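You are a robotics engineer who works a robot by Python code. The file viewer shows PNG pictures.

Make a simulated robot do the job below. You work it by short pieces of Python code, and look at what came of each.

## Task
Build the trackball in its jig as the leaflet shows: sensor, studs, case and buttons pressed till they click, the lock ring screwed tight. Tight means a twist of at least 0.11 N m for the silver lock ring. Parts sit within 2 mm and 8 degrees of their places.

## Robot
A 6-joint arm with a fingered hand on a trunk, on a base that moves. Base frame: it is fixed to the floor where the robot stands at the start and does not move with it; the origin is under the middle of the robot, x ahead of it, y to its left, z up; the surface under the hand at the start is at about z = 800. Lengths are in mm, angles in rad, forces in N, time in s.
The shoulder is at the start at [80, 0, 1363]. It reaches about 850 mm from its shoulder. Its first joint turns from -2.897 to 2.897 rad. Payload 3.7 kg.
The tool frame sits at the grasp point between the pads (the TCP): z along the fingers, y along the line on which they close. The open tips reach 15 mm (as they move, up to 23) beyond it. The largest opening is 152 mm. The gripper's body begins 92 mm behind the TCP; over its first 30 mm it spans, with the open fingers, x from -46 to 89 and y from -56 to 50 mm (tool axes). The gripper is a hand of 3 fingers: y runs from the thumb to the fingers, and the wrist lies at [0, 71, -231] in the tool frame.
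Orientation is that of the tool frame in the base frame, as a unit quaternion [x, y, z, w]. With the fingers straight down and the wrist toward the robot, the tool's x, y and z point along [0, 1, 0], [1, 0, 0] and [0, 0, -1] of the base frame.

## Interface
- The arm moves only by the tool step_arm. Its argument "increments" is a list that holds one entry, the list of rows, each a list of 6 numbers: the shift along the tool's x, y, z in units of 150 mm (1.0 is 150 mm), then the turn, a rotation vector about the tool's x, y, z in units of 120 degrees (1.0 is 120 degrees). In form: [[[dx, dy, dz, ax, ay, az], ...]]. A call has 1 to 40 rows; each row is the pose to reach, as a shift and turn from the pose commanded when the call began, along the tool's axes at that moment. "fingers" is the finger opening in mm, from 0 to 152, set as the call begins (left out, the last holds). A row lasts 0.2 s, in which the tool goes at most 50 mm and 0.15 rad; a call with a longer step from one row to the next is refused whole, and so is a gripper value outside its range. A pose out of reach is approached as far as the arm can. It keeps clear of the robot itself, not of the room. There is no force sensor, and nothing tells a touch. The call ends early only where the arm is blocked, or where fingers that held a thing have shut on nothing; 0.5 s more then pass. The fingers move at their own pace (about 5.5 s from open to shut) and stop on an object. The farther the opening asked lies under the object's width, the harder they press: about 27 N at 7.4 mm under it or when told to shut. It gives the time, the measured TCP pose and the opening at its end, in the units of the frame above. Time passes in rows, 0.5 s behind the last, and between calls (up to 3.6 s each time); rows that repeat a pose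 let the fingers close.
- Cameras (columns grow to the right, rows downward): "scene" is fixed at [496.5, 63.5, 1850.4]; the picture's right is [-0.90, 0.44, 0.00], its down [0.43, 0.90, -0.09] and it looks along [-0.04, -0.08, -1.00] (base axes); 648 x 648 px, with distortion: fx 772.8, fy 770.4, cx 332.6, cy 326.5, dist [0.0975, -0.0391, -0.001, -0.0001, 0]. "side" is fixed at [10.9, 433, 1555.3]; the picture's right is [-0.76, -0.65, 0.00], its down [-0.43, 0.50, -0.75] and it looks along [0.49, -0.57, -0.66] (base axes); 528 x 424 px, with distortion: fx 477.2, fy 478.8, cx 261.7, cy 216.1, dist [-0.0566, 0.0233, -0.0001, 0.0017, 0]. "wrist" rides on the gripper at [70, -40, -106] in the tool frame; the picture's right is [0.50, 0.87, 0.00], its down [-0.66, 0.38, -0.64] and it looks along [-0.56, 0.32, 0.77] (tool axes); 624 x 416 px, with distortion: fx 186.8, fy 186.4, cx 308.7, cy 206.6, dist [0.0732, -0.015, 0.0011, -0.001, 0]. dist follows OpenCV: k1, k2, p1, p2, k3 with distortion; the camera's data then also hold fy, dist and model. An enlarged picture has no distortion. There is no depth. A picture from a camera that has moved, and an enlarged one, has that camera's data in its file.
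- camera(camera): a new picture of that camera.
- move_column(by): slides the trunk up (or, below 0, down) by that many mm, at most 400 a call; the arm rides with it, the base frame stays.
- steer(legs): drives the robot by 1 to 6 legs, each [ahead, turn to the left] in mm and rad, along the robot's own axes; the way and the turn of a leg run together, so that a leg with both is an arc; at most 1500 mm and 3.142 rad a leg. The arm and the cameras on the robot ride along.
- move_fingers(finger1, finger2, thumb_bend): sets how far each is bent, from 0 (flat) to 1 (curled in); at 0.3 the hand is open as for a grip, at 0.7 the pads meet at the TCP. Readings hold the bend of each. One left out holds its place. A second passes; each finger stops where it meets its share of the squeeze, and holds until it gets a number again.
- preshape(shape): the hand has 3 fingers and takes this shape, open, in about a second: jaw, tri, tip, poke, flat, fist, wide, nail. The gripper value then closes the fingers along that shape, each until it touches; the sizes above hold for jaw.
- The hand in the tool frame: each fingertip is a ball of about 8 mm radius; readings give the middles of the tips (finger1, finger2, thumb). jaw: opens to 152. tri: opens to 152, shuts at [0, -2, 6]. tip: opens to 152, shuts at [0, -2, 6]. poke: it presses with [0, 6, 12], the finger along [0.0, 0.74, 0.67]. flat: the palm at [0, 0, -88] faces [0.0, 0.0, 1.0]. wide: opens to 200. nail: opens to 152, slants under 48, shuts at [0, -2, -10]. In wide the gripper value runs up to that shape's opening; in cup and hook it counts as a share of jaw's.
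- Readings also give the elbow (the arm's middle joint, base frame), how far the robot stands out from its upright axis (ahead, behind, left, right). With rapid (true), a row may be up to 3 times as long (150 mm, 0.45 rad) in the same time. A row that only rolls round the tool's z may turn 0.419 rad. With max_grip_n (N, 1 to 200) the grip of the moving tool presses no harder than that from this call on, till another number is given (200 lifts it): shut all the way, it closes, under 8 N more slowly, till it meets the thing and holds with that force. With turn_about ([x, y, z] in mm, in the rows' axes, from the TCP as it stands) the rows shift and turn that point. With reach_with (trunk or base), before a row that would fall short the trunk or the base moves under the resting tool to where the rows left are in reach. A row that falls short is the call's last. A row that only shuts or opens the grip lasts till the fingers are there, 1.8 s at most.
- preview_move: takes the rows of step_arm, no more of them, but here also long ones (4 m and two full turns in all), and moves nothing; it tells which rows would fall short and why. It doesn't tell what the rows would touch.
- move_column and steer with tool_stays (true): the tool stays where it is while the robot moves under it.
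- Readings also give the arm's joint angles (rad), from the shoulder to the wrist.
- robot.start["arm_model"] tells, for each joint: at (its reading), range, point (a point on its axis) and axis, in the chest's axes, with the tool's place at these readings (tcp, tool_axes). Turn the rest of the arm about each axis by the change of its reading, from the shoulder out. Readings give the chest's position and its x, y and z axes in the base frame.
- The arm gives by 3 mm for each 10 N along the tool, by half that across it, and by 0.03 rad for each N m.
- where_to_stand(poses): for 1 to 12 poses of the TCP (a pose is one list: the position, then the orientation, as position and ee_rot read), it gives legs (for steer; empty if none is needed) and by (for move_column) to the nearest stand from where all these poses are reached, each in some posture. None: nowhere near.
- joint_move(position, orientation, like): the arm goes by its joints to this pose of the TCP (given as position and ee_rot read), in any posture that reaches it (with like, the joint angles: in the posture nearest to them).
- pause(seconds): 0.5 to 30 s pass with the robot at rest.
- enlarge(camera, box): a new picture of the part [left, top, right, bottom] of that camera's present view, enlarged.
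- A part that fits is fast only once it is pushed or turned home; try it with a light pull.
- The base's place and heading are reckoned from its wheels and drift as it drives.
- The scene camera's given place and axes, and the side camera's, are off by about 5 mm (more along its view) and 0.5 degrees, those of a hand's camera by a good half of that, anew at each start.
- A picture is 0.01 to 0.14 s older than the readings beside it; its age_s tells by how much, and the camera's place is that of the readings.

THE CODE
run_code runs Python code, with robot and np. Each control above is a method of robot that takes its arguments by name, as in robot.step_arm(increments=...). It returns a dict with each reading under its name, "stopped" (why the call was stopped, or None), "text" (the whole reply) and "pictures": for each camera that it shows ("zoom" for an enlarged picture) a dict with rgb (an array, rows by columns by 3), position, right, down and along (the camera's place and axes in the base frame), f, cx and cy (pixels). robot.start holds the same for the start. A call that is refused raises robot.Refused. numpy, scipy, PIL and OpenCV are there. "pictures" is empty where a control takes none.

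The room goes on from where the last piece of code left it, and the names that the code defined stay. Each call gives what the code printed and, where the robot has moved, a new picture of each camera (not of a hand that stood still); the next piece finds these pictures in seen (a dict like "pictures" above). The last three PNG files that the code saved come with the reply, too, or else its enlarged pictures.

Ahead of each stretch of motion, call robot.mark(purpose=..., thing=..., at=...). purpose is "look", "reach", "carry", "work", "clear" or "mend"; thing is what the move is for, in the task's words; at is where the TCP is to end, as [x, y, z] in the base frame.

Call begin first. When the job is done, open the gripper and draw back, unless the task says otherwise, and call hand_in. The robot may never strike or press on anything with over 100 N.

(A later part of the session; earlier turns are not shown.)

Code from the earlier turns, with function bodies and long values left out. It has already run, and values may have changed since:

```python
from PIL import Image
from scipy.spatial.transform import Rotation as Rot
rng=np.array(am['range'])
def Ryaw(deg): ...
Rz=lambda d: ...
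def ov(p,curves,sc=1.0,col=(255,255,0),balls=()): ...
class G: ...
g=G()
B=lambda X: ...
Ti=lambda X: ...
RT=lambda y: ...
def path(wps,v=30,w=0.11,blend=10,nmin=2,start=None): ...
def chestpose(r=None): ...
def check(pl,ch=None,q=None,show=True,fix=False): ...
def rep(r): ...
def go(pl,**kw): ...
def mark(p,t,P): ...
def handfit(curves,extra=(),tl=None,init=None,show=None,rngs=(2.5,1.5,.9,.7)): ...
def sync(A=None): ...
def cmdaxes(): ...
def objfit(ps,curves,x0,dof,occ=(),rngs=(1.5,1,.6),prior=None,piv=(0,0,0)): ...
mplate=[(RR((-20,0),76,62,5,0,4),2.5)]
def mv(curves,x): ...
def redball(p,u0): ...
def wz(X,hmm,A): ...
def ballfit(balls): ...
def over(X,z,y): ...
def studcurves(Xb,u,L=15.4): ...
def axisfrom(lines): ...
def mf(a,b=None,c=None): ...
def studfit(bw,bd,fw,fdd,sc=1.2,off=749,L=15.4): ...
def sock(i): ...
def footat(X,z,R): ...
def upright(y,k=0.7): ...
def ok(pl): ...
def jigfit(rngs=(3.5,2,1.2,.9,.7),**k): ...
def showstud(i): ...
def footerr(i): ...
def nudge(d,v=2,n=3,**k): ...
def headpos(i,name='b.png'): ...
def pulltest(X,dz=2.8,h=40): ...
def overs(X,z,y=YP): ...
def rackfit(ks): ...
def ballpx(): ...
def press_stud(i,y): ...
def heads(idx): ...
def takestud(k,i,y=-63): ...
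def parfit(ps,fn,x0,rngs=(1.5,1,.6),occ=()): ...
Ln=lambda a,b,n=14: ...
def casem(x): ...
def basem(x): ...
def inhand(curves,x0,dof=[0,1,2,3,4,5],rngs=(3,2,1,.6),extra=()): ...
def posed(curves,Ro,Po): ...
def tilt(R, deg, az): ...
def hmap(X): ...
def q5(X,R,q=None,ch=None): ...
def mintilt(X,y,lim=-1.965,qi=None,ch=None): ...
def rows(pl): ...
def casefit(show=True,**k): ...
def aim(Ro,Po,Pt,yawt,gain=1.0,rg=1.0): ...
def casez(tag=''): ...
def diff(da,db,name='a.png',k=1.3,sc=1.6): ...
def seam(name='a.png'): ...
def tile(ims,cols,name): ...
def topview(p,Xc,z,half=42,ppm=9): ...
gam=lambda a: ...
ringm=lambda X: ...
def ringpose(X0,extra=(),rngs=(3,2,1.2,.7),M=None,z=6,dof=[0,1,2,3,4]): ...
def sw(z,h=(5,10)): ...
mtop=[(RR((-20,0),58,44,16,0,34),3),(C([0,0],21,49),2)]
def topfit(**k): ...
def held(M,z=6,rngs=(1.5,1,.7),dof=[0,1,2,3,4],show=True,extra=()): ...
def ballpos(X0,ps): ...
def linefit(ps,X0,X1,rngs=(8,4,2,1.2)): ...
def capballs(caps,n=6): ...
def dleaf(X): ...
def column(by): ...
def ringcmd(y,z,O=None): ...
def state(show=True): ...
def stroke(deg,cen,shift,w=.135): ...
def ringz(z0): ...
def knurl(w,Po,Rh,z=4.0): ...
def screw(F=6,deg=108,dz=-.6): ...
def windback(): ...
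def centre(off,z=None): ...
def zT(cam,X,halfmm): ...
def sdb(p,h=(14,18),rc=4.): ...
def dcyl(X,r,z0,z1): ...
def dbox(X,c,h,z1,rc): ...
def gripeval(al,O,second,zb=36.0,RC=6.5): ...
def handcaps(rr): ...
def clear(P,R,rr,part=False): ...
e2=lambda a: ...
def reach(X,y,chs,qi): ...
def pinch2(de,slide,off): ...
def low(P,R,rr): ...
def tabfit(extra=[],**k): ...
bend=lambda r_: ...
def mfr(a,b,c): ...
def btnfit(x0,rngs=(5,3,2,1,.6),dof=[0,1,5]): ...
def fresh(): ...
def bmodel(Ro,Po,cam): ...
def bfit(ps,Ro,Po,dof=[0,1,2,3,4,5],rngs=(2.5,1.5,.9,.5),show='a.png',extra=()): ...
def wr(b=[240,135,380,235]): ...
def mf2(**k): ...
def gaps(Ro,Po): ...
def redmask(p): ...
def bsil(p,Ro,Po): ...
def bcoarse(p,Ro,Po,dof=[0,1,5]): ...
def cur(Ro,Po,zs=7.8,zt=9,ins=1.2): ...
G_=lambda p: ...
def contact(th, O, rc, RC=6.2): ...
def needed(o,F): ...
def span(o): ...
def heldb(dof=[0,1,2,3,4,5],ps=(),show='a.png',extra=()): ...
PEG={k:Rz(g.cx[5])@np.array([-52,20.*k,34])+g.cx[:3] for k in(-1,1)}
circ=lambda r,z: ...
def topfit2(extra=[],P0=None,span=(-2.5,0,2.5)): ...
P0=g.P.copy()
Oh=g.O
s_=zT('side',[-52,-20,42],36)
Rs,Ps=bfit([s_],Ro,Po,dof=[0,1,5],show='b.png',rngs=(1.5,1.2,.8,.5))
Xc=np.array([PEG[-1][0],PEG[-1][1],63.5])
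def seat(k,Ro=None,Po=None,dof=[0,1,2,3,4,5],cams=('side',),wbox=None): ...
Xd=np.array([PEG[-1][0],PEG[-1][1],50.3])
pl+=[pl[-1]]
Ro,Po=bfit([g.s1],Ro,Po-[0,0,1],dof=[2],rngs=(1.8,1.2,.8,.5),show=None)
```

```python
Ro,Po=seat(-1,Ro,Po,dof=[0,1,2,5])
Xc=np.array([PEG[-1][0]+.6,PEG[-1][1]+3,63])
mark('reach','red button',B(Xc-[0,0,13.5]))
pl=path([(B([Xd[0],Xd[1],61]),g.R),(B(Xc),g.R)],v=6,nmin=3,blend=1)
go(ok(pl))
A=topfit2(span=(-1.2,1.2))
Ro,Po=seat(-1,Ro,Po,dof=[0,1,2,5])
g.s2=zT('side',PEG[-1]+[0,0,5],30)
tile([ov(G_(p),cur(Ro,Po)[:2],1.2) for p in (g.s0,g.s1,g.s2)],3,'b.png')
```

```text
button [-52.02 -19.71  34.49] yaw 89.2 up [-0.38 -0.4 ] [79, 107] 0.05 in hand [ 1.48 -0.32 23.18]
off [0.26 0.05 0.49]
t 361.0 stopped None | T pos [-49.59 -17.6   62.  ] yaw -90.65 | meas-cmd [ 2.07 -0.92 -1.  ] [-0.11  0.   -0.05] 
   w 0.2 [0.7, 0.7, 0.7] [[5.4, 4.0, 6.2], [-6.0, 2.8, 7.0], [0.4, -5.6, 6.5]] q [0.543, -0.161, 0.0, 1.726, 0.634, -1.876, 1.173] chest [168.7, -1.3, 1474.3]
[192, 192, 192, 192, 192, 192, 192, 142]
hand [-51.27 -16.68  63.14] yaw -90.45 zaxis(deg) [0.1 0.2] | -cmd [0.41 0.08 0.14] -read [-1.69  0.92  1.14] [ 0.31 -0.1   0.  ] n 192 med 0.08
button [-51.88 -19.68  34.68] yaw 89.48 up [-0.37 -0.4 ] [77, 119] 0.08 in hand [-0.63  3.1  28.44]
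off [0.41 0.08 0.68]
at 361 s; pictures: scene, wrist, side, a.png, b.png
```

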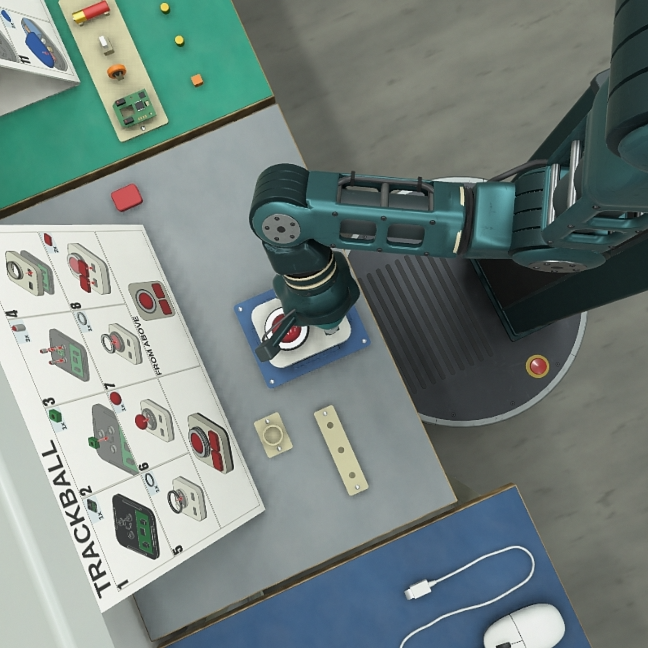

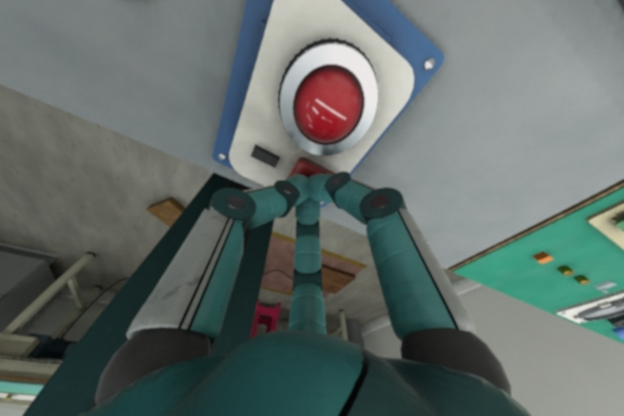

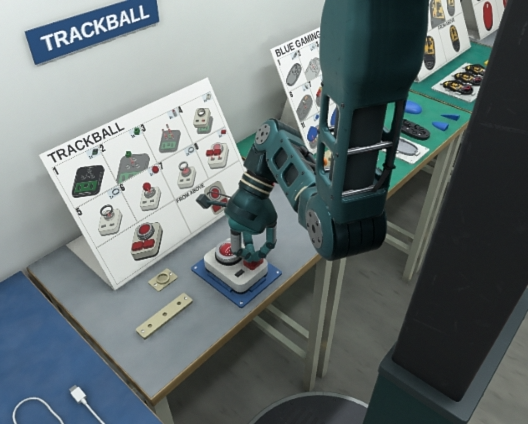

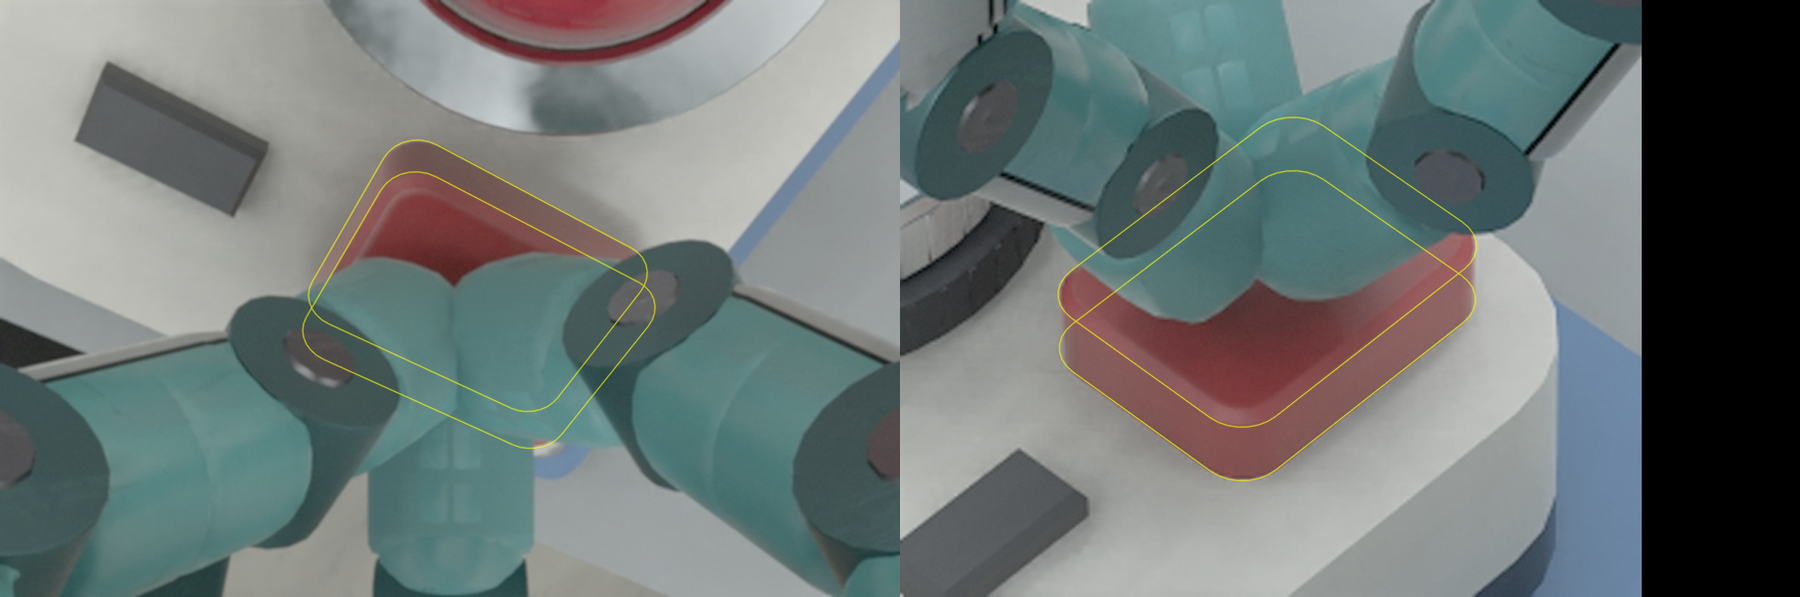

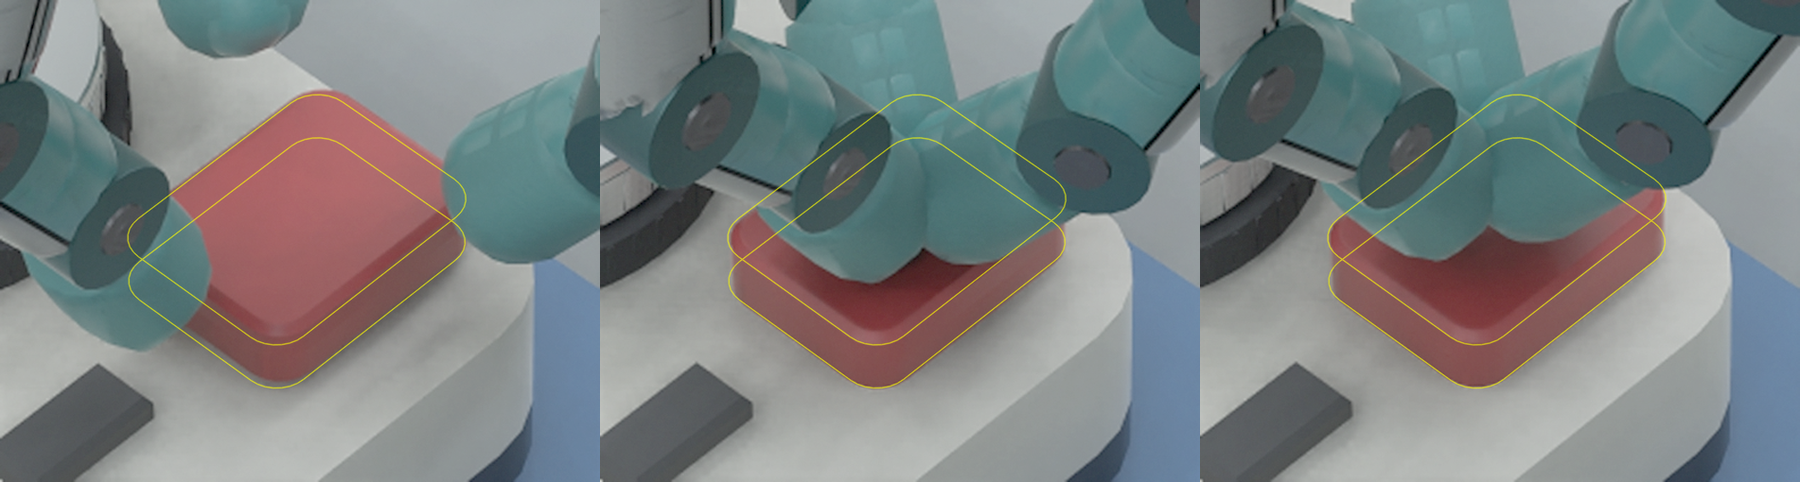

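```python
Xg=np.array([PEG[-1][0]+.4,PEG[-1][1]-.3,49.8])
mark('reach','red button',B(Xg))
pl=path([(B(Xg+[0,0,11.5]),g.R)],v=.7,nmin=7)[:]+path([(B(Xg),g.R)],v=4,nmin=4,start=(B(Xg+[0,0,11.5]),g.R))
print(len(pl))
go(ok(pl),fingers=38)
A=topfit2(span=(-1.2,1.2));gaps(Ro,Po)
Image.fromarray(gam(zT('side',PEG[-1]+[0,0,5],36)['rgb'])).save('a.png')
```

```text
12
t 364.9 stopped None | T pos [-50.9  -19.95  48.6 ] yaw -90.65 | meas-cmd [ 0.99  0.07 -1.2 ] [-0.   -0.11 -0.05] 
   w 37.5 [0.6, 0.6, 0.6] [[23.8, 14.3, 5.4], [-24.9, 13.8, 6.3], [0.4, -26.7, 6.4]] q [0.559, -0.154, 0.0, 1.667, 0.621, -1.845, 1.127] chest [168.6, -1.5, 1474.4]
[184, 184, 184, 184, 184, 184, 160, 134]
hand [-52.39 -20.34  50.06] yaw -90.44 zaxis(deg) [0.18 0.26] | -cmd [-0.5  -0.28  0.26] -read [-1.49 -0.39  1.46] [ 0.26 -0.06  0.  ] n 184 med 0.09
tips in button [[-14.8, -23.4, 9.9], [-14.4, 25.3, 9.2], [26.1, 0.1, 8.9]] gap [ 9.5 11.3  8.1]
at 365 s; pictures: scene, wrist, side, a.png
```

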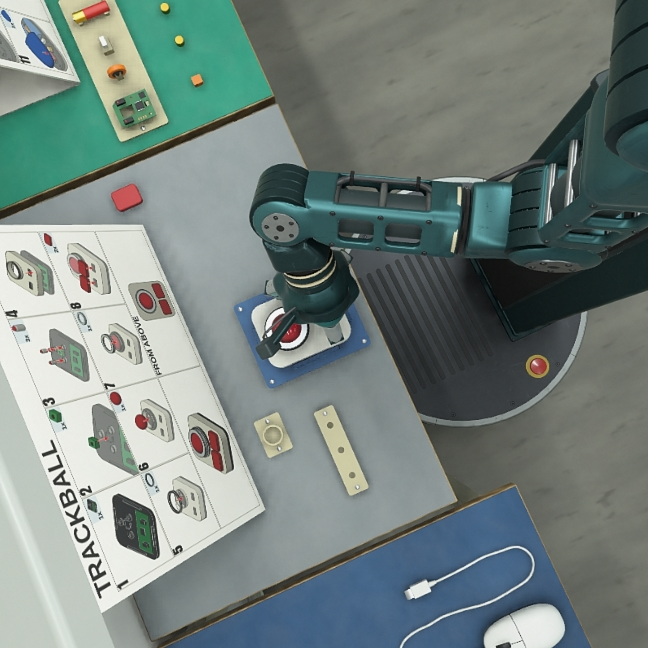

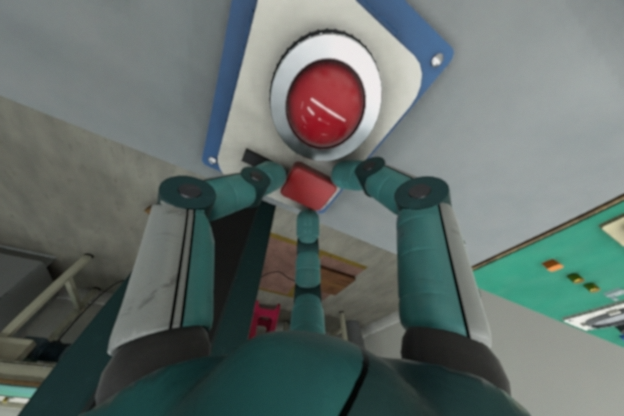

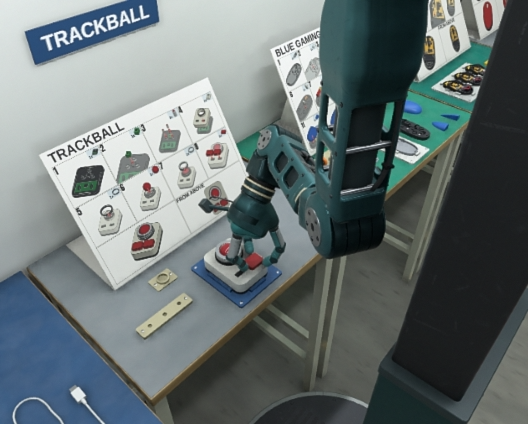

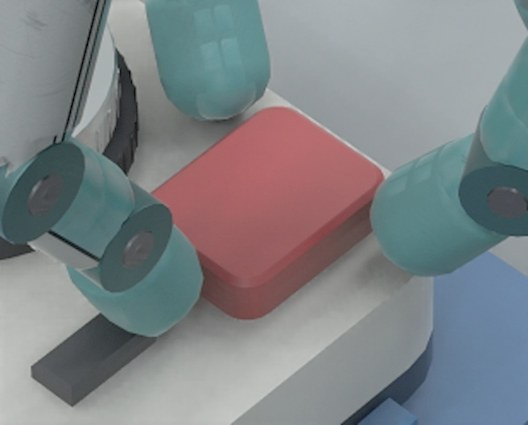

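```python
g.s3=zT('side',[-45,-10,30],55)
P0=g.P+g.TR@np.array([0,0,-.8]);P1=g.P+g.TR@np.array([0,0,2.8])
mark('work','red button',P1)
pl=[(P0,g.R)]*5+path([(P1,g.R)],v=1.5,nmin=3,start=(P0,g.R))
try: go(ok(pl),fingers=26,max_grip_n=5)
except RuntimeError: g.R=cmdaxes();g.P=np.array(g.last['position'])
A=handfit(mplate,init=Ti(g.P),rngs=(3,2,1.2,.8));A=topfit2(span=(-1.2,1.2));gaps(Ro,Po)
g.s4=zT('side',[-45,-10,30],55)
tile([ov(G_(p),cur(Ro,Po)[:2]+[mv(mtop[:1],g.cx)[0][0]],1.8) for p in (g.s3,g.s4)],2,'a.png')
```

```text
t 367.3 stopped None | T pos [-49.79 -20.21  51.3 ] yaw -90.65 | meas-cmd [ 2.09 -0.23 -1.3 ] [-0.11  0.   -0.05] 
   w 30.5 [0.63, 0.64, 0.62] [[19.1, 11.0, 4.7], [-16.9, 10.5, 5.4], [-0.3, -21.4, 5.0]] q [0.557, -0.155, 0.0, 1.681, 0.623, -1.854, 1.136] chest [168.4, -1.2, 1474.3]
hand [-52.73 -19.5   53.  ] yaw -90.43 zaxis(deg) [-0.08 -0.05] | -cmd [-0.84  0.56  0.4 ] -read [-2.94  0.71  1.7 ] [0.06 0.08 0.02] n 106 med 0.05
[179, 179, 179, 179, 150, 149, 122, 120]
hand [-52.94 -19.38  52.94] yaw -90.43 zaxis(deg) [ 0.03 -0.12] | -cmd [-1.06  0.68  0.34] -read [-3.15  0.84  1.64] [-0.01 -0.03  0.02] n 179 med 0.08
tips in button [[-10.6, -18.1, 13.5], [-10.2, 17.9, 13.1], [21.8, 1.3, 13.1]] gap [4.1 3.9 3.8]
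at 367 s; pictures: scene, wrist, side, a.png
```

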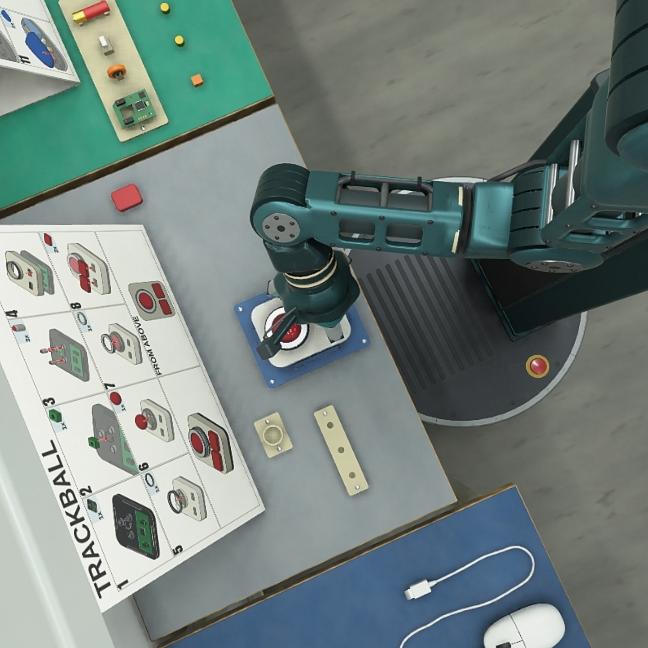

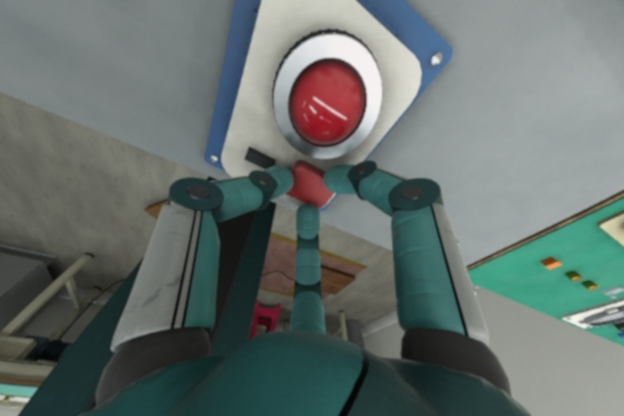

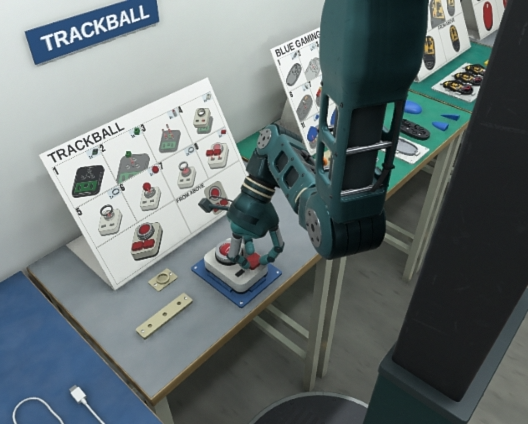

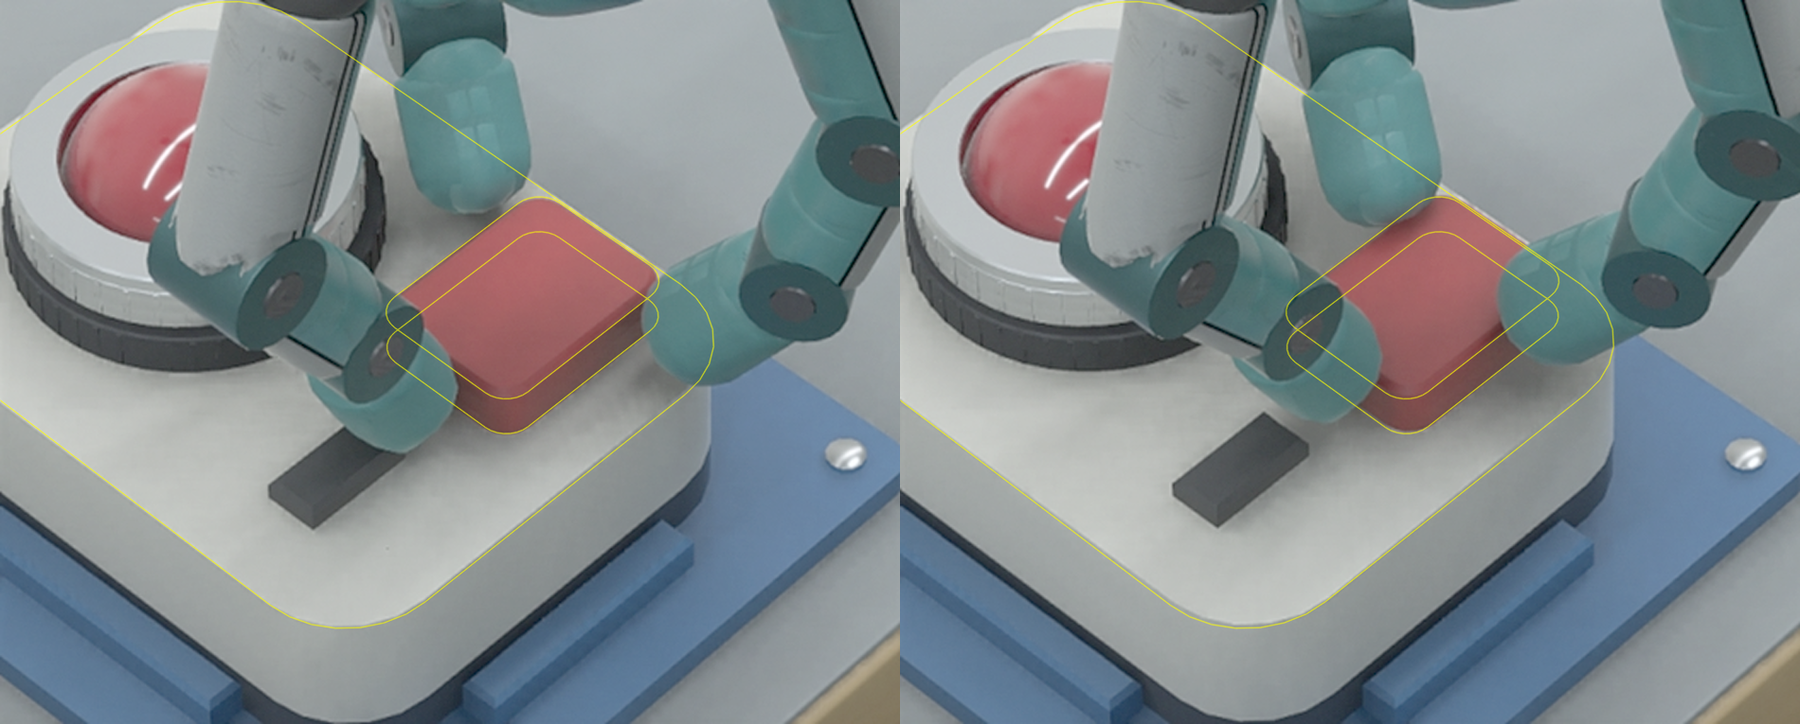

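```python
Ry=lambda d:Rot.from_rotvec([0,np.radians(d),0]).as_matrix()
LE=20
Rrel=Ry(-LE)@Ryaw(-60);mid=np.array([-9.8,-5.65,5.7]);Prel=np.array([-5,0,8.8])-Rrel@mid
Rb1,Pb1=Rz(1.14),np.array([127.75,-256.93,0])
Rk,Pk=Rb1@Rrel,Pb1+Rb1@Prel
Rq=Rz(-90.7);Rp,Pp=Rq@Rrel,PEG[1]+[0,0,1.6]+Rq@Prel
print(Pk,Pp)
def parts(P,R,rr):
    bl=capballs(handcaps(rr),8);X=np.array([b[0] for b in bl])@R.T+P;rad=np.array([b[1] for b in bl])
    return [round(float((d-rad).min()),1) for d in (np.linalg.norm(X-[0,0,43.3],axis=1)-20,dcyl(X,27.5,42.7,51.7),dcyl(X,29.3,34,40),dbox(X,[-20,0],(58,44),34,16),dbox(X,[-52,-20],(14,18),43.5,3))]
print('ball,lock,black,case,btn',parts(Pp,Rp,[20,22.6,22.6]),parts(Pp,Rp,[27,27,27]),'leaflet',clear(Pk,Rk,[29,29,29],True))
W=[(g.P+g.TR@np.array([0,-2,17]),g.R),(B([-35,-90,76]),g.TR@Ry(-7)@Ryaw(-84)),(B([70,-245,48]),g.TR@Ry(-18)@Ryaw(-63)),(B(Pk+[-6,-3,21]),g.TR@Rk),(B(Pk+[-1,-1,15]),g.TR@Rk)]
pl=path(W,v=24,w=.09,blend=7)
check(pl);qk=g.qend
print([(clear(Ti(P),g.TR.T@R,[29,29,29]),min(parts(Ti(P),g.TR.T@R,[29,29,29]))) for P,R in pl])
print(robot.preview_move(increments=rows(pl))['text'][:100])
W2=[(B(Pk),g.TR@Rk),(B(Pk+[-10,0,12]),g.TR@Rk),(B([40,-215,40]),g.TR@Rz(-20)@Rk),(B([-58,-80,74]),g.TR@Rz(-65)@Rk),(B(Pp+[-3,-10,24]),g.TR@Rp),(B(Pp),g.TR@Rp),(B([-52,20,63]),RT(-150))]
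_=check(path(W2,v=30,w=.2,start=pl[-1]),q=qk)
```

```text
[ 131.43 -256.85   18.03] [-51.82  16.56  53.63]
ball,lock,black,case,btn [10.5, 2.8, 2.1, 0.1, 1.3] [9.1, 1.6, 0.3, -0.6, 3.7] leaflet [24, 56, 6, 42, 89, 45, 140]
[-51.79 -21.41  60.88] -91 tilt 0.0 [ 0.56 -0.16  1.72  0.63 -1.89  1.15] 0.0 0.12
[-48.81 -34.41  70.67] -89 tilt 1.3 [ 0.61 -0.15  1.75  0.62 -1.94  1.11] 0.0 0.06
[-43.17 -57.14  72.9 ] -87 tilt 3.6 [ 0.69 -0.11  1.72  0.6  -1.99  0.99] 0.0 0.02
[-37.43 -79.92  75.  ] -85 tilt 6.0 [ 0.75 -0.07  1.69  0.58 -2.02  0.88] 0.0 -0.02
[ -27.65 -100.8    74.03] -83 tilt 7.8 [ 0.79 -0.02  1.63  0.56 -2.04  0.78] 0.0 -0.03
[ -14.58 -120.14   70.56] -80 tilt 9.1 [ 0.81  0.04  1.55  0.53 -2.03  0.69] 0.0 -0.02
[  -1.49 -139.47   67.06] -78 tilt 10.5 [ 0.83  0.1   1.45  0.5  -2.02  0.6 ] 0.0 -0.01
[  11.6  -158.79   63.57] -75 tilt 11.9 [ 0.84  0.17  1.36  0.48 -2.    0.52] 0.0 0.01
[  24.69 -178.12   60.08] -73 tilt 13.3 [ 0.86  0.24  1.24  0.45 -1.96  0.43] 0.0 0.04
[  37.78 -197.44   56.59] -70 tilt 14.6 [ 0.87  0.31  1.12  0.42 -1.92  0.34] 0.0 0.09
[  50.88 -216.77   53.1 ] -68 tilt 16.0 [ 0.88  0.4   0.96  0.39 -1.86  0.25] 0.0 0.15
[  64.04 -235.99   49.61] -65 tilt 17.4 [ 0.89  0.5   0.77  0.36 -1.77  0.15] 0.0 0.23
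[  82.19 -248.2    46.03] -63 tilt 18.4 [ 0.88  0.65  0.47  0.35 -1.62  0.06] 0.0 0.38
[ 104.67 -254.29   42.39] -62 tilt 19.3 [ 0.85  0.76  0.24  0.36 -1.48  0.01] 0.034 0.21
[ 124.   -258.44   37.67] -61 tilt 19.9 [ 0.83  0.77  0.24  0.36 -1.45  0.01] 0.076 0.21
[ 130.43 -257.85   33.03] -60 tilt 20.0 [ 0.82  0.76  0.24  0.36 -1.44  0.01] 0.093 0.21
[(142, 4.9), (145, 11.1), (141, 13.3), (138, 18.5), (130, 32.8), (117, 44.9), (105, 56.3), (92, 70.5), (79, 86.1), (66, 100.4), (54, 116.4), (45, 133.9), (37, 146.4), (29, 155.6), (18, 163.9), (12, 164.6)]
would fall short: row 5, 14, 15, 16 (row 5: joint 5 at its end (1 is at the shoulder); short by 13.0
[ 129.55 -257.24   26.08] -60 tilt 20.0 [ 0.82  0.75  0.24  0.36 -1.42  0.01] 0.103 0.21
[ 115.19 -253.16   29.81] -62 tilt 20.0 [ 0.84  0.74  0.24  0.37 -1.43  0.02] 0.064 0.21
[  89.5  -240.44   33.94] -68 tilt 20.0 [ 0.86  0.6   0.52  0.41 -1.56  0.13] 0.0 0.45
[  63.4  -227.02   37.13] -75 tilt 20.0 [ 0.89  0.39  0.91  0.45 -1.7   0.28] 0.0 0.31
[  39.06 -211.68   40.85] -81 tilt 20.0 [ 0.91  0.24  1.15  0.49 -1.74  0.41] 0.0 0.26
[  21.25 -189.17   46.5 ] -89 tilt 20.0 [ 0.9   0.11  1.36  0.53 -1.74  0.57] 0.0 0.27
[   4.26 -165.77   52.4 ] -97 tilt 20.0 [ 0.89 -0.01  1.53  0.57 -1.7   0.72] 0.0 0.31
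[ -12.73 -142.36   58.29] -105 tilt 20.0 [ 0.86 -0.12  1.67  0.59 -1.63  0.88] 0.0 0.38
[ -29.72 -118.96   64.19] -112 tilt 20.0 [ 0.81 -0.23  1.79  0.59 -1.54  1.04] 0.0 0.47
[-46.65 -95.53  70.07] -120 tilt 20.0 [ 0.74 -0.34  1.89  0.58 -1.42  1.21] 0.0 0.58
[-57.12 -69.94  74.28] -128 tilt 20.0 [ 0.6  -0.42  1.96  0.53 -1.26  1.45] 0.0 0.6
[-56.56 -40.64  75.65] -138 tilt 20.0 [ 0.33 -0.46  1.99  0.38 -1.06  1.86] 0.0 0.57
[-55.46 -11.27  76.74] -147 tilt 20.0 [ 0.04 -0.46  2.    0.11 -0.95  2.38] 0.0 0.57
[-53.47  10.58  66.64] -152 tilt 19.9 [-0.15 -0.43  1.94 -0.08 -0.92  2.73] 0.0 0.27
[-51.91  17.46  56.64] -151 tilt 14.1 [-0.04 -0.43  1.91  0.11 -0.89  2.58] 0.0 0.42
[-51.96  19.28  61.05] -150 tilt 4.2 [ 0.23 -0.43  1.93  0.45 -0.99  2.25] 0.0 0.64
[-52.  20.  63.] -150 tilt 0.0 [ 0.33 -0.41  1.92  0.57 -1.07  2.15] 0.0 0.64
at 367 s; pictures: scene, wrist, side
```

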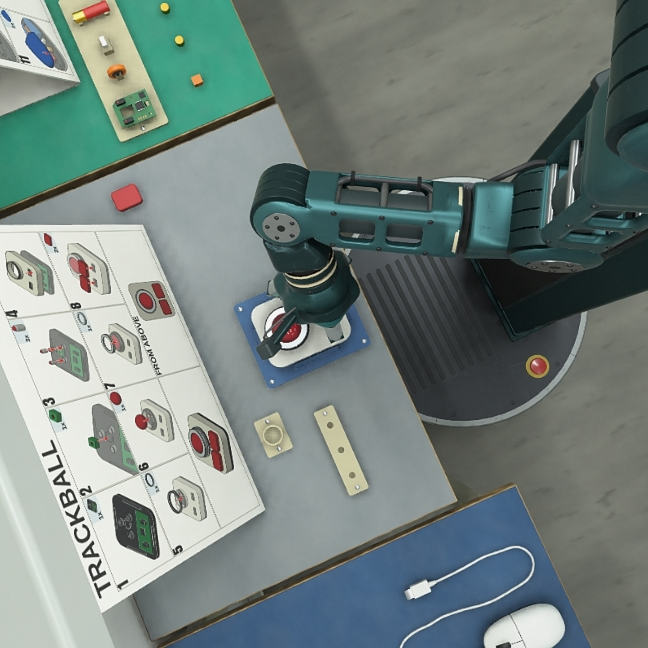

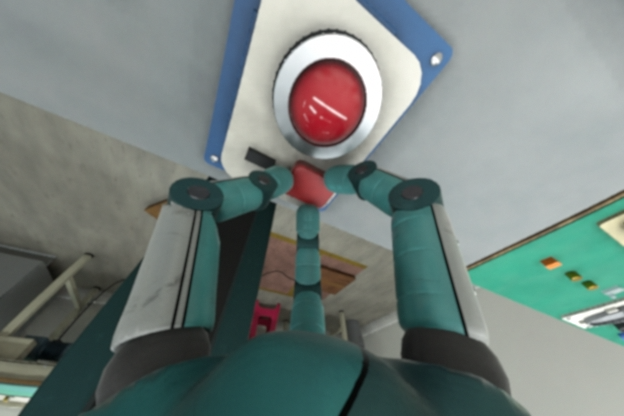

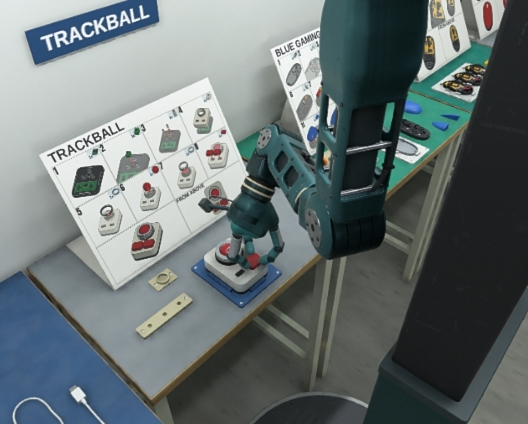

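```python
cc=chestpose()[0]
for ch in (1420,1410,1400,1390,1380,1360):
    c2=[cc[0],cc[1],ch];print(ch)
    check([(B(Pk),g.TR@Rk),(B(Pk+[-1,-1,16]),g.TR@Rk)],ch=c2,q=np.array([.85,.6,0,.6,.4,-1.6,0]))
    check([(B(Pp),g.TR@Rp),(B(Pp+[0,0,14]),g.TR@Rp)],ch=c2,q=np.array([-.15,-.43,0,1.94,-.08,-.92,2.7]))
print(rng)
Xh=Pk+[-1,-2,17+82]
W=[(g.P+g.TR@np.array([0,-1,15]),g.R),(B([-35,-70,86]),g.TR@Ry(-11)@Ryaw(-86)),(B(Xh),g.TR@Rk)]
pl=path(W,v=24,w=.09,blend=6)
check(pl)
print([(clear(Ti(P),g.TR.T@R,[29,29,29]),min(parts(Ti(P),g.TR.T@R,[29,29,29]))) for P,R in pl])
print(robot.preview_move(increments=rows(pl))['text'][:100])
print([clear(Pk+[-1,-2,z],Rk,[29,29,29]) for z in range(100,0,-10)])
```

```text
1420
[ 131.43 -256.85   18.03] -60 tilt 20.0 [ 0.82  0.82  0.24  0.36 -1.53  0.03] 0.024 0.21
[ 130.43 -257.85   34.03] -60 tilt 20.0 [ 0.82  0.8   0.34  0.36 -1.61  0.06] 0.0 0.3
[-51.82  16.56  53.63] -152 tilt 20.0 [-0.19 -0.44  2.1  -0.1  -1.08  2.76] 0.0 0.24
[-51.82  16.56  67.63] -152 tilt 20.0 [-0.19 -0.44  2.15 -0.1  -1.13  2.76] 0.0 0.24
1410
[ 131.43 -256.85   18.03] -60 tilt 20.0 [ 0.82  0.83  0.24  0.36 -1.55  0.04] 0.008 0.21
[ 130.43 -257.85   34.03] -60 tilt 20.0 [ 0.82  0.73  0.53  0.37 -1.73  0.1 ] 0.0 0.28
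[-51.82  16.56  53.63] -152 tilt 20.0 [-0.19 -0.44  2.14 -0.1  -1.12  2.76] 0.0 0.24
[-51.82  16.56  67.63] -152 tilt 20.0 [-0.19 -0.44  2.19 -0.1  -1.17  2.75] 0.0 0.25
1400
[ 131.43 -256.85   18.03] -60 tilt 20.0 [ 0.82  0.76  0.44  0.37 -1.67  0.08] 0.0 0.34
[ 130.43 -257.85   34.03] -60 tilt 20.0 [ 0.82  0.7   0.64  0.37 -1.8   0.13] 0.0 0.21
[-51.82  16.56  53.63] -152 tilt 20.0 [-0.19 -0.44  2.18 -0.1  -1.16  2.76] 0.0 0.25
[-51.82  16.56  67.63] -152 tilt 20.0 [-0.19 -0.43  2.23 -0.1  -1.21  2.75] 0.0 0.25
1390
[ 131.43 -256.85   18.03] -60 tilt 20.0 [ 0.82  0.71  0.58  0.37 -1.76  0.11] 0.0 0.25
[ 130.43 -257.85   34.03] -60 tilt 20.0 [ 0.82  0.67  0.72  0.38 -1.86  0.15] 0.0 0.15
[-51.82  16.56  53.63] -152 tilt 20.0 [-0.19 -0.43  2.21 -0.1  -1.19  2.75] 0.0 0.25
[-51.82  16.56  67.63] -152 tilt 20.0 [-0.19 -0.43  2.26 -0.09 -1.25  2.75] 0.0 0.26
1380
[ 131.43 -256.85   18.03] -60 tilt 20.0 [ 0.82  0.69  0.68  0.38 -1.82  0.14] 0.0 0.18
[ 130.43 -257.85   34.03] -60 tilt 20.0 [ 0.82  0.66  0.8   0.39 -1.91  0.17] 0.0 0.1
[-51.82  16.56  53.63] -152 tilt 20.0 [-0.19 -0.43  2.25 -0.1  -1.23  2.75] 0.0 0.25
[-51.82  16.56  67.63] -152 tilt 20.0 [-0.19 -0.43  2.3  -0.09 -1.29  2.74] 0.0 0.26
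1360
[ 131.43 -256.85   18.03] -60 tilt 20.0 [ 0.82  0.65  0.82  0.39 -1.93  0.18] 0.0 0.08
[ 130.43 -257.85   34.03] -60 tilt 20.0 [ 0.82  0.64  0.91  0.4  -2.    0.21] 0.0 0.01
[-51.82  16.56  53.63] -152 tilt 20.0 [-0.19 -0.42  2.32 -0.09 -1.31  2.74] 0.0 0.25
[-51.82  16.56  67.63] -152 tilt 20.0 [-0.19 -0.41  2.37 -0.09 -1.37  2.73] 0.0 0.2
[[-2.86  2.86]
 [-1.15  2.16]
 [ 0.    0.  ]
 [ 0.03  2.57]
 [-2.86  2.86]
 [-2.01  0.96]
 [-3.    3.  ]]
[-51.75 -21.03  61.08] -91 tilt 0.1 [ 0.56 -0.16  1.73  0.63 -1.89  1.15] 0.0 0.12
[-47.27 -34.46  72.63] -89 tilt 3.0 [ 0.62 -0.16  1.77  0.63 -1.93  1.08] 0.0 0.07
[-39.99 -55.54  80.56] -87 tilt 7.8 [ 0.71 -0.15  1.78  0.63 -1.97  0.95] 0.0 0.03
[-29.97 -75.58  86.86] -85 tilt 11.2 [ 0.78 -0.11  1.76  0.63 -2.01  0.84] 0.0 0.0
[-14.44 -93.47  89.86] -83 tilt 12.1 [ 0.78 -0.05  1.71  0.62 -2.03  0.79] 0.0 -0.02
[   1.2  -111.32   92.79] -80 tilt 13.0 [ 0.79  0.02  1.65  0.6  -2.05  0.74] 0.0 -0.04
[  16.84 -129.18   95.72] -78 tilt 13.8 [ 0.8   0.08  1.58  0.58 -2.06  0.68] 0.0 -0.05
[  32.48 -147.03   98.66] -76 tilt 14.7 [ 0.8   0.15  1.5   0.56 -2.06  0.62] 0.0 -0.05
[  48.12 -164.88  101.59] -73 tilt 15.5 [ 0.81  0.22  1.42  0.53 -2.06  0.55] 0.0 -0.05
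[  63.76 -182.74  104.52] -71 tilt 16.4 [ 0.81  0.29  1.32  0.5  -2.04  0.48] 0.0 -0.04
[  79.4  -200.59  107.45] -68 tilt 17.3 [ 0.81  0.37  1.22  0.48 -2.02  0.41] 0.0 -0.02
[  95.04 -218.44  110.39] -66 tilt 18.1 [ 0.82  0.45  1.1   0.45 -1.99  0.34] 0.0 0.02
[ 110.67 -236.3   113.32] -63 tilt 18.9 [ 0.82  0.54  0.95  0.42 -1.94  0.26] 0.0 0.06
[ 124.67 -252.27  115.94] -61 tilt 19.7 [ 0.82  0.63  0.79  0.39 -1.88  0.18] 0.0 0.12
[ 130.43 -258.85  117.03] -60 tilt 20.0 [ 0.83  0.68  0.71  0.38 -1.85  0.15] 0.0 0.16
[(142, 5.3), (145, 13.1), (145, 20.9), (141, 29.0), (129, 40.4), (117, 53.9), (105, 67.9), (93, 83.5), (81, 98.1), (69, 115.0), (57, 133.7), (45, 152.7), (38, 171.1), (39, 188.5), (41, 195.8)]
would fall short: row 6, 7, 8, 9, 10, 11 (row 6: joint 5 at its end (1 is at the shoulder); short by
[41, 38, 36, 33, 31, 26, 22, 18, 14, 11]
at 367 s; pictures: scene, wrist, side
```

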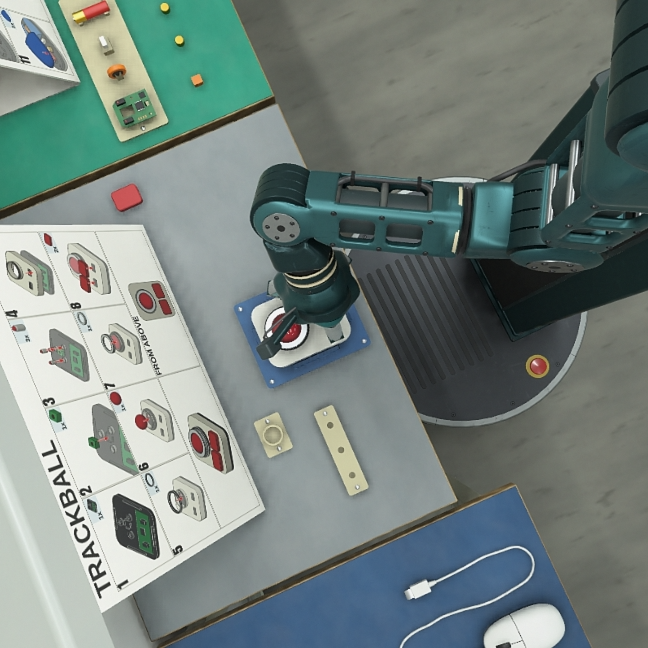

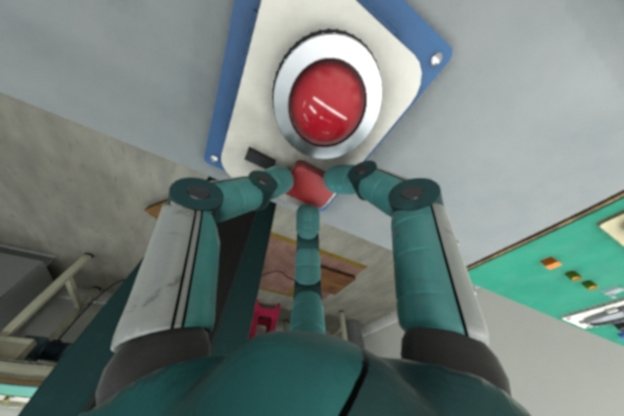

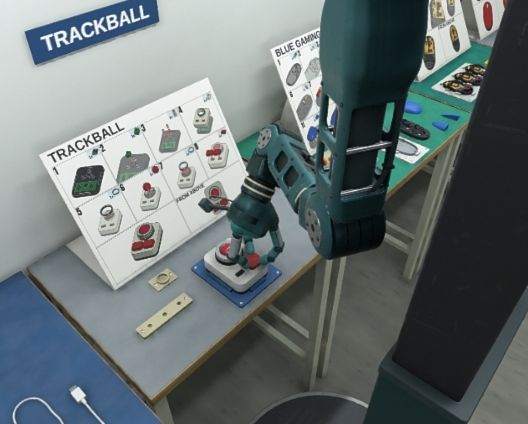

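```python
g.ToJ2=g.To.copy()
Xh=Pk+[-1,-3,18+84]
W=[(g.P+g.TR@np.array([0,-1,15]),g.R),(B([-12,-100,88]),g.TR@Ry(-18)@Ryaw(-86)),(B(Xh),g.TR@Rk)]
pl=[(g.P+g.TR@np.array([0,0,1.5]),g.R)]
pl+=path(W,v=24,w=.09,blend=6,start=pl[0])
print([(clear(Ti(P),g.TR.T@R,[29,29,29]),min(parts(Ti(P),g.TR.T@R,[29,29,29]))) for P,R in pl])
mark('reach','second red button',B(Pk))
go(ok(pl),fingers=42)
z0=g.last['chest position'][2]
r=robot.move_column(by=-84);g.last=r;g.P=g.P+[0,0,-84];rep(r)
g.A=(g.TR.T@g.R,Ti(g.P))
w=wr([240,120,370,220])
Ro,Po=bcoarse(w,Rb1,Pb1,dof=[0,1,2,5]);Ro,Po=bfit([w],Ro,Po,dof=[0,1,2,5])
print('hand',g.A[1]+Pb1-Po)
Image.fromarray(gam(zT('side',Pb1+[0,0,15],55)['rgb'])).save('b.png')
```

```text
[(139, 1.9), (142, 6.0), (143, 11.7), (139, 14.7), (134, 25.2), (128, 41.1), (117, 54.7), (105, 69.5), (94, 84.7), (82, 99.8), (70, 117.0), (58, 135.8), (47, 154.7), (40, 173.3), (41, 190.8), (43, 198.2)]
t 370.8 stopped None | T pos [ 130.8  -262.26  120.5 ] yaw -60.44 | meas-cmd [ 0.28 -2.42  0.48] [ 0.24  0.22 -0.08] 
   w 41.6 [0.59, 0.59, 0.59] [[24.9, 14.1, 5.8], [-25.8, 15.4, 5.8], [0.6, -28.9, 6.9]] q [0.827, 0.693, 0.0, 0.693, 0.374, -1.85, 0.147] chest [168.4, -0.3, 1475.0]
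t 372.3 stopped None | T pos [ 129.35 -261.01   36.6 ] yaw -60.46 | meas-cmd [-1.12 -1.12  0.58] [-0.01  0.27 -0.12] 
   w 41.6 [0.59, 0.59, 0.59] [[24.9, 14.1, 5.8], [-25.8, 15.4, 5.8], [0.6, -28.9, 6.9]] q [0.829, 0.686, 0.0, 0.71, 0.375, -1.859, 0.152] chest [167.6, -1.0, 1390.3]
button [ 130.3  -257.09   -3.74] yaw 0.84 up [0. 0.] [115] 0.05 in hand [-10.46  -9.23  37.34]
hand [ 127.88 -259.69   39.76]
at 372 s; pictures: scene, wrist, side, a.png, b.png
```

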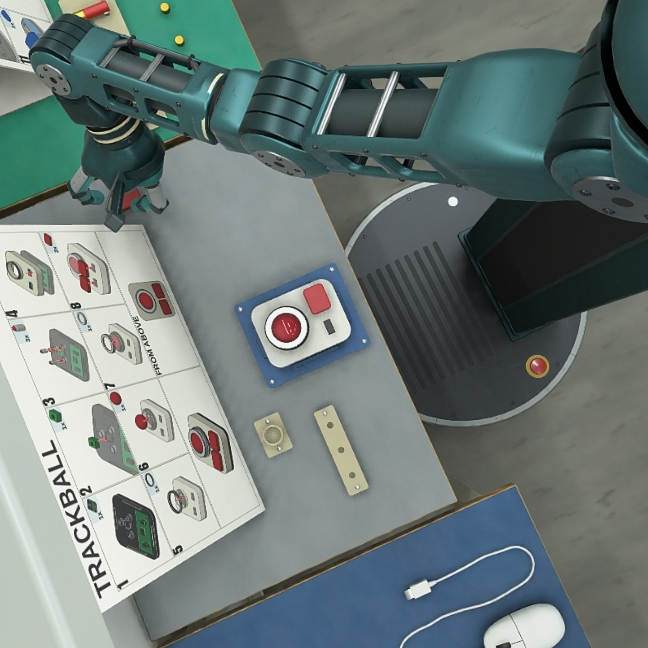

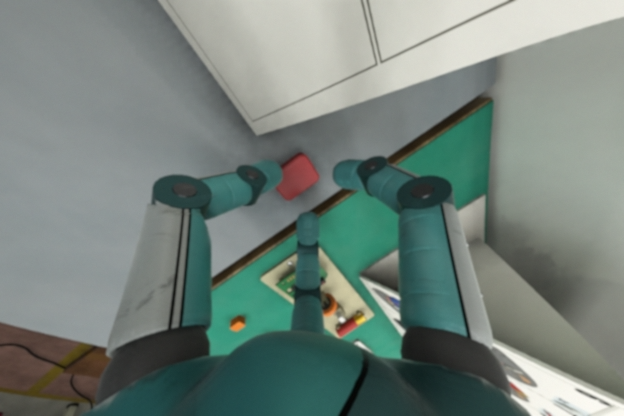

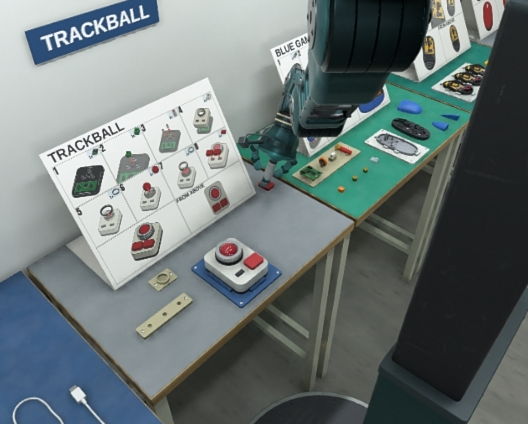

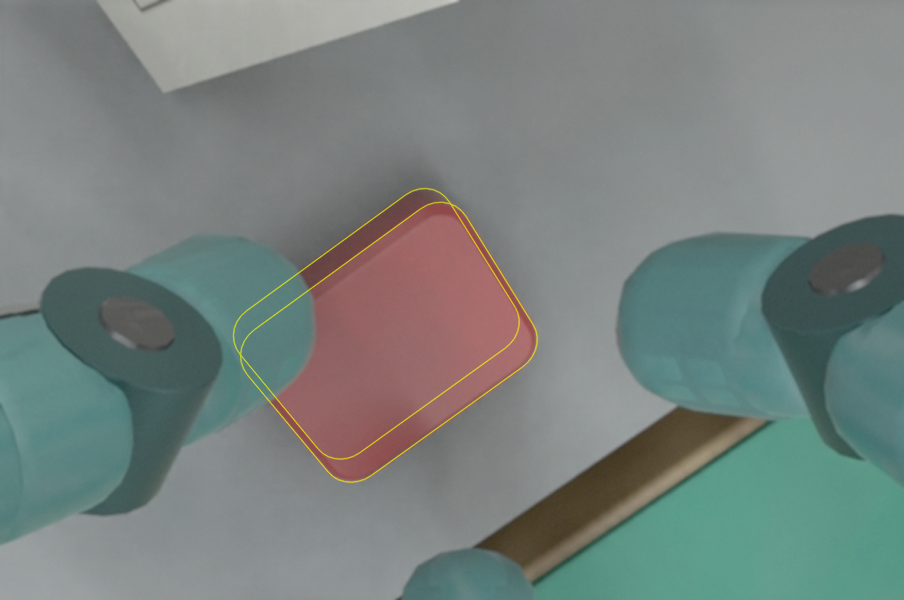

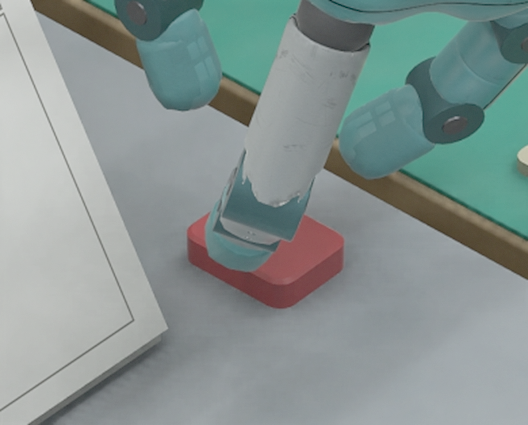

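```python
g.A=(g.A[0],g.A[1]+Pb1-Po);sync();Ak=g.A
sc=zT('scene',[-20,0,34],72);sd=zT('side',[-20,0,34],66)
g.cx_old=g.cx.copy()
try:
    x=objfit([sc,sd],mtop[:1],g.cx,dof=[0,1,5]);print(x)
except Exception as e:print('err',e)
ps=[zT(c,PEG[-1]+[0,0,5],30) for c in('scene','side')]
R_,P_=bfit(ps,Rz(89.3),PEG[-1]+[0,0,.5],rngs=(1.8,1.2,.8,.5));g.b1=(R_,P_)
d=g.ToJ2-g.To
print(robot.preview_move(increments=rows([(B(Pk-[0,0,2]),g.TR@Rk),(B([40,-215,40]),g.TR@Rz(-25)@Rk),(B([-58,-80,74]),g.TR@Rz(-65)@Rk),(B(Pp+[-3,-10,24])+d,g.TR@Rp),(B(Pp)+d,g.TR@Rp),(B([-52,20,63])+d,RT(-150)),(B([-52,20,49])+d,RT(-150))]))['text'])
```

```text
fit [ 0.41 -0.57  0.    0.    0.   -0.13] n [127, 121] med 0.12
[ 0.41 -0.57  0.    0.    0.   -0.13]
button [-51.82 -20.4   34.6 ] yaw 89.8 up [ 0.07 -0.08] [120, 172] 0.03 in hand [ -22.46 -293.35  -54.96]
would fall short: row 4, 5, 6, 7 (row 4: the arm would meet the robot's body; short by 86.0 mm and 0.471 rad; the last pose is in reach with the trunk moved by -100.0 mm; with reach_with the robot looks for a place from which the rows are in reach)
fingertips at the last pose, as now bent (base frame): [[455.0, -49.0, 847.0], [431.0, -5.0, 847.0], [482.0, -7.0, 847.0]]
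at 372 s; pictures: scene, wrist, side, a.png
```

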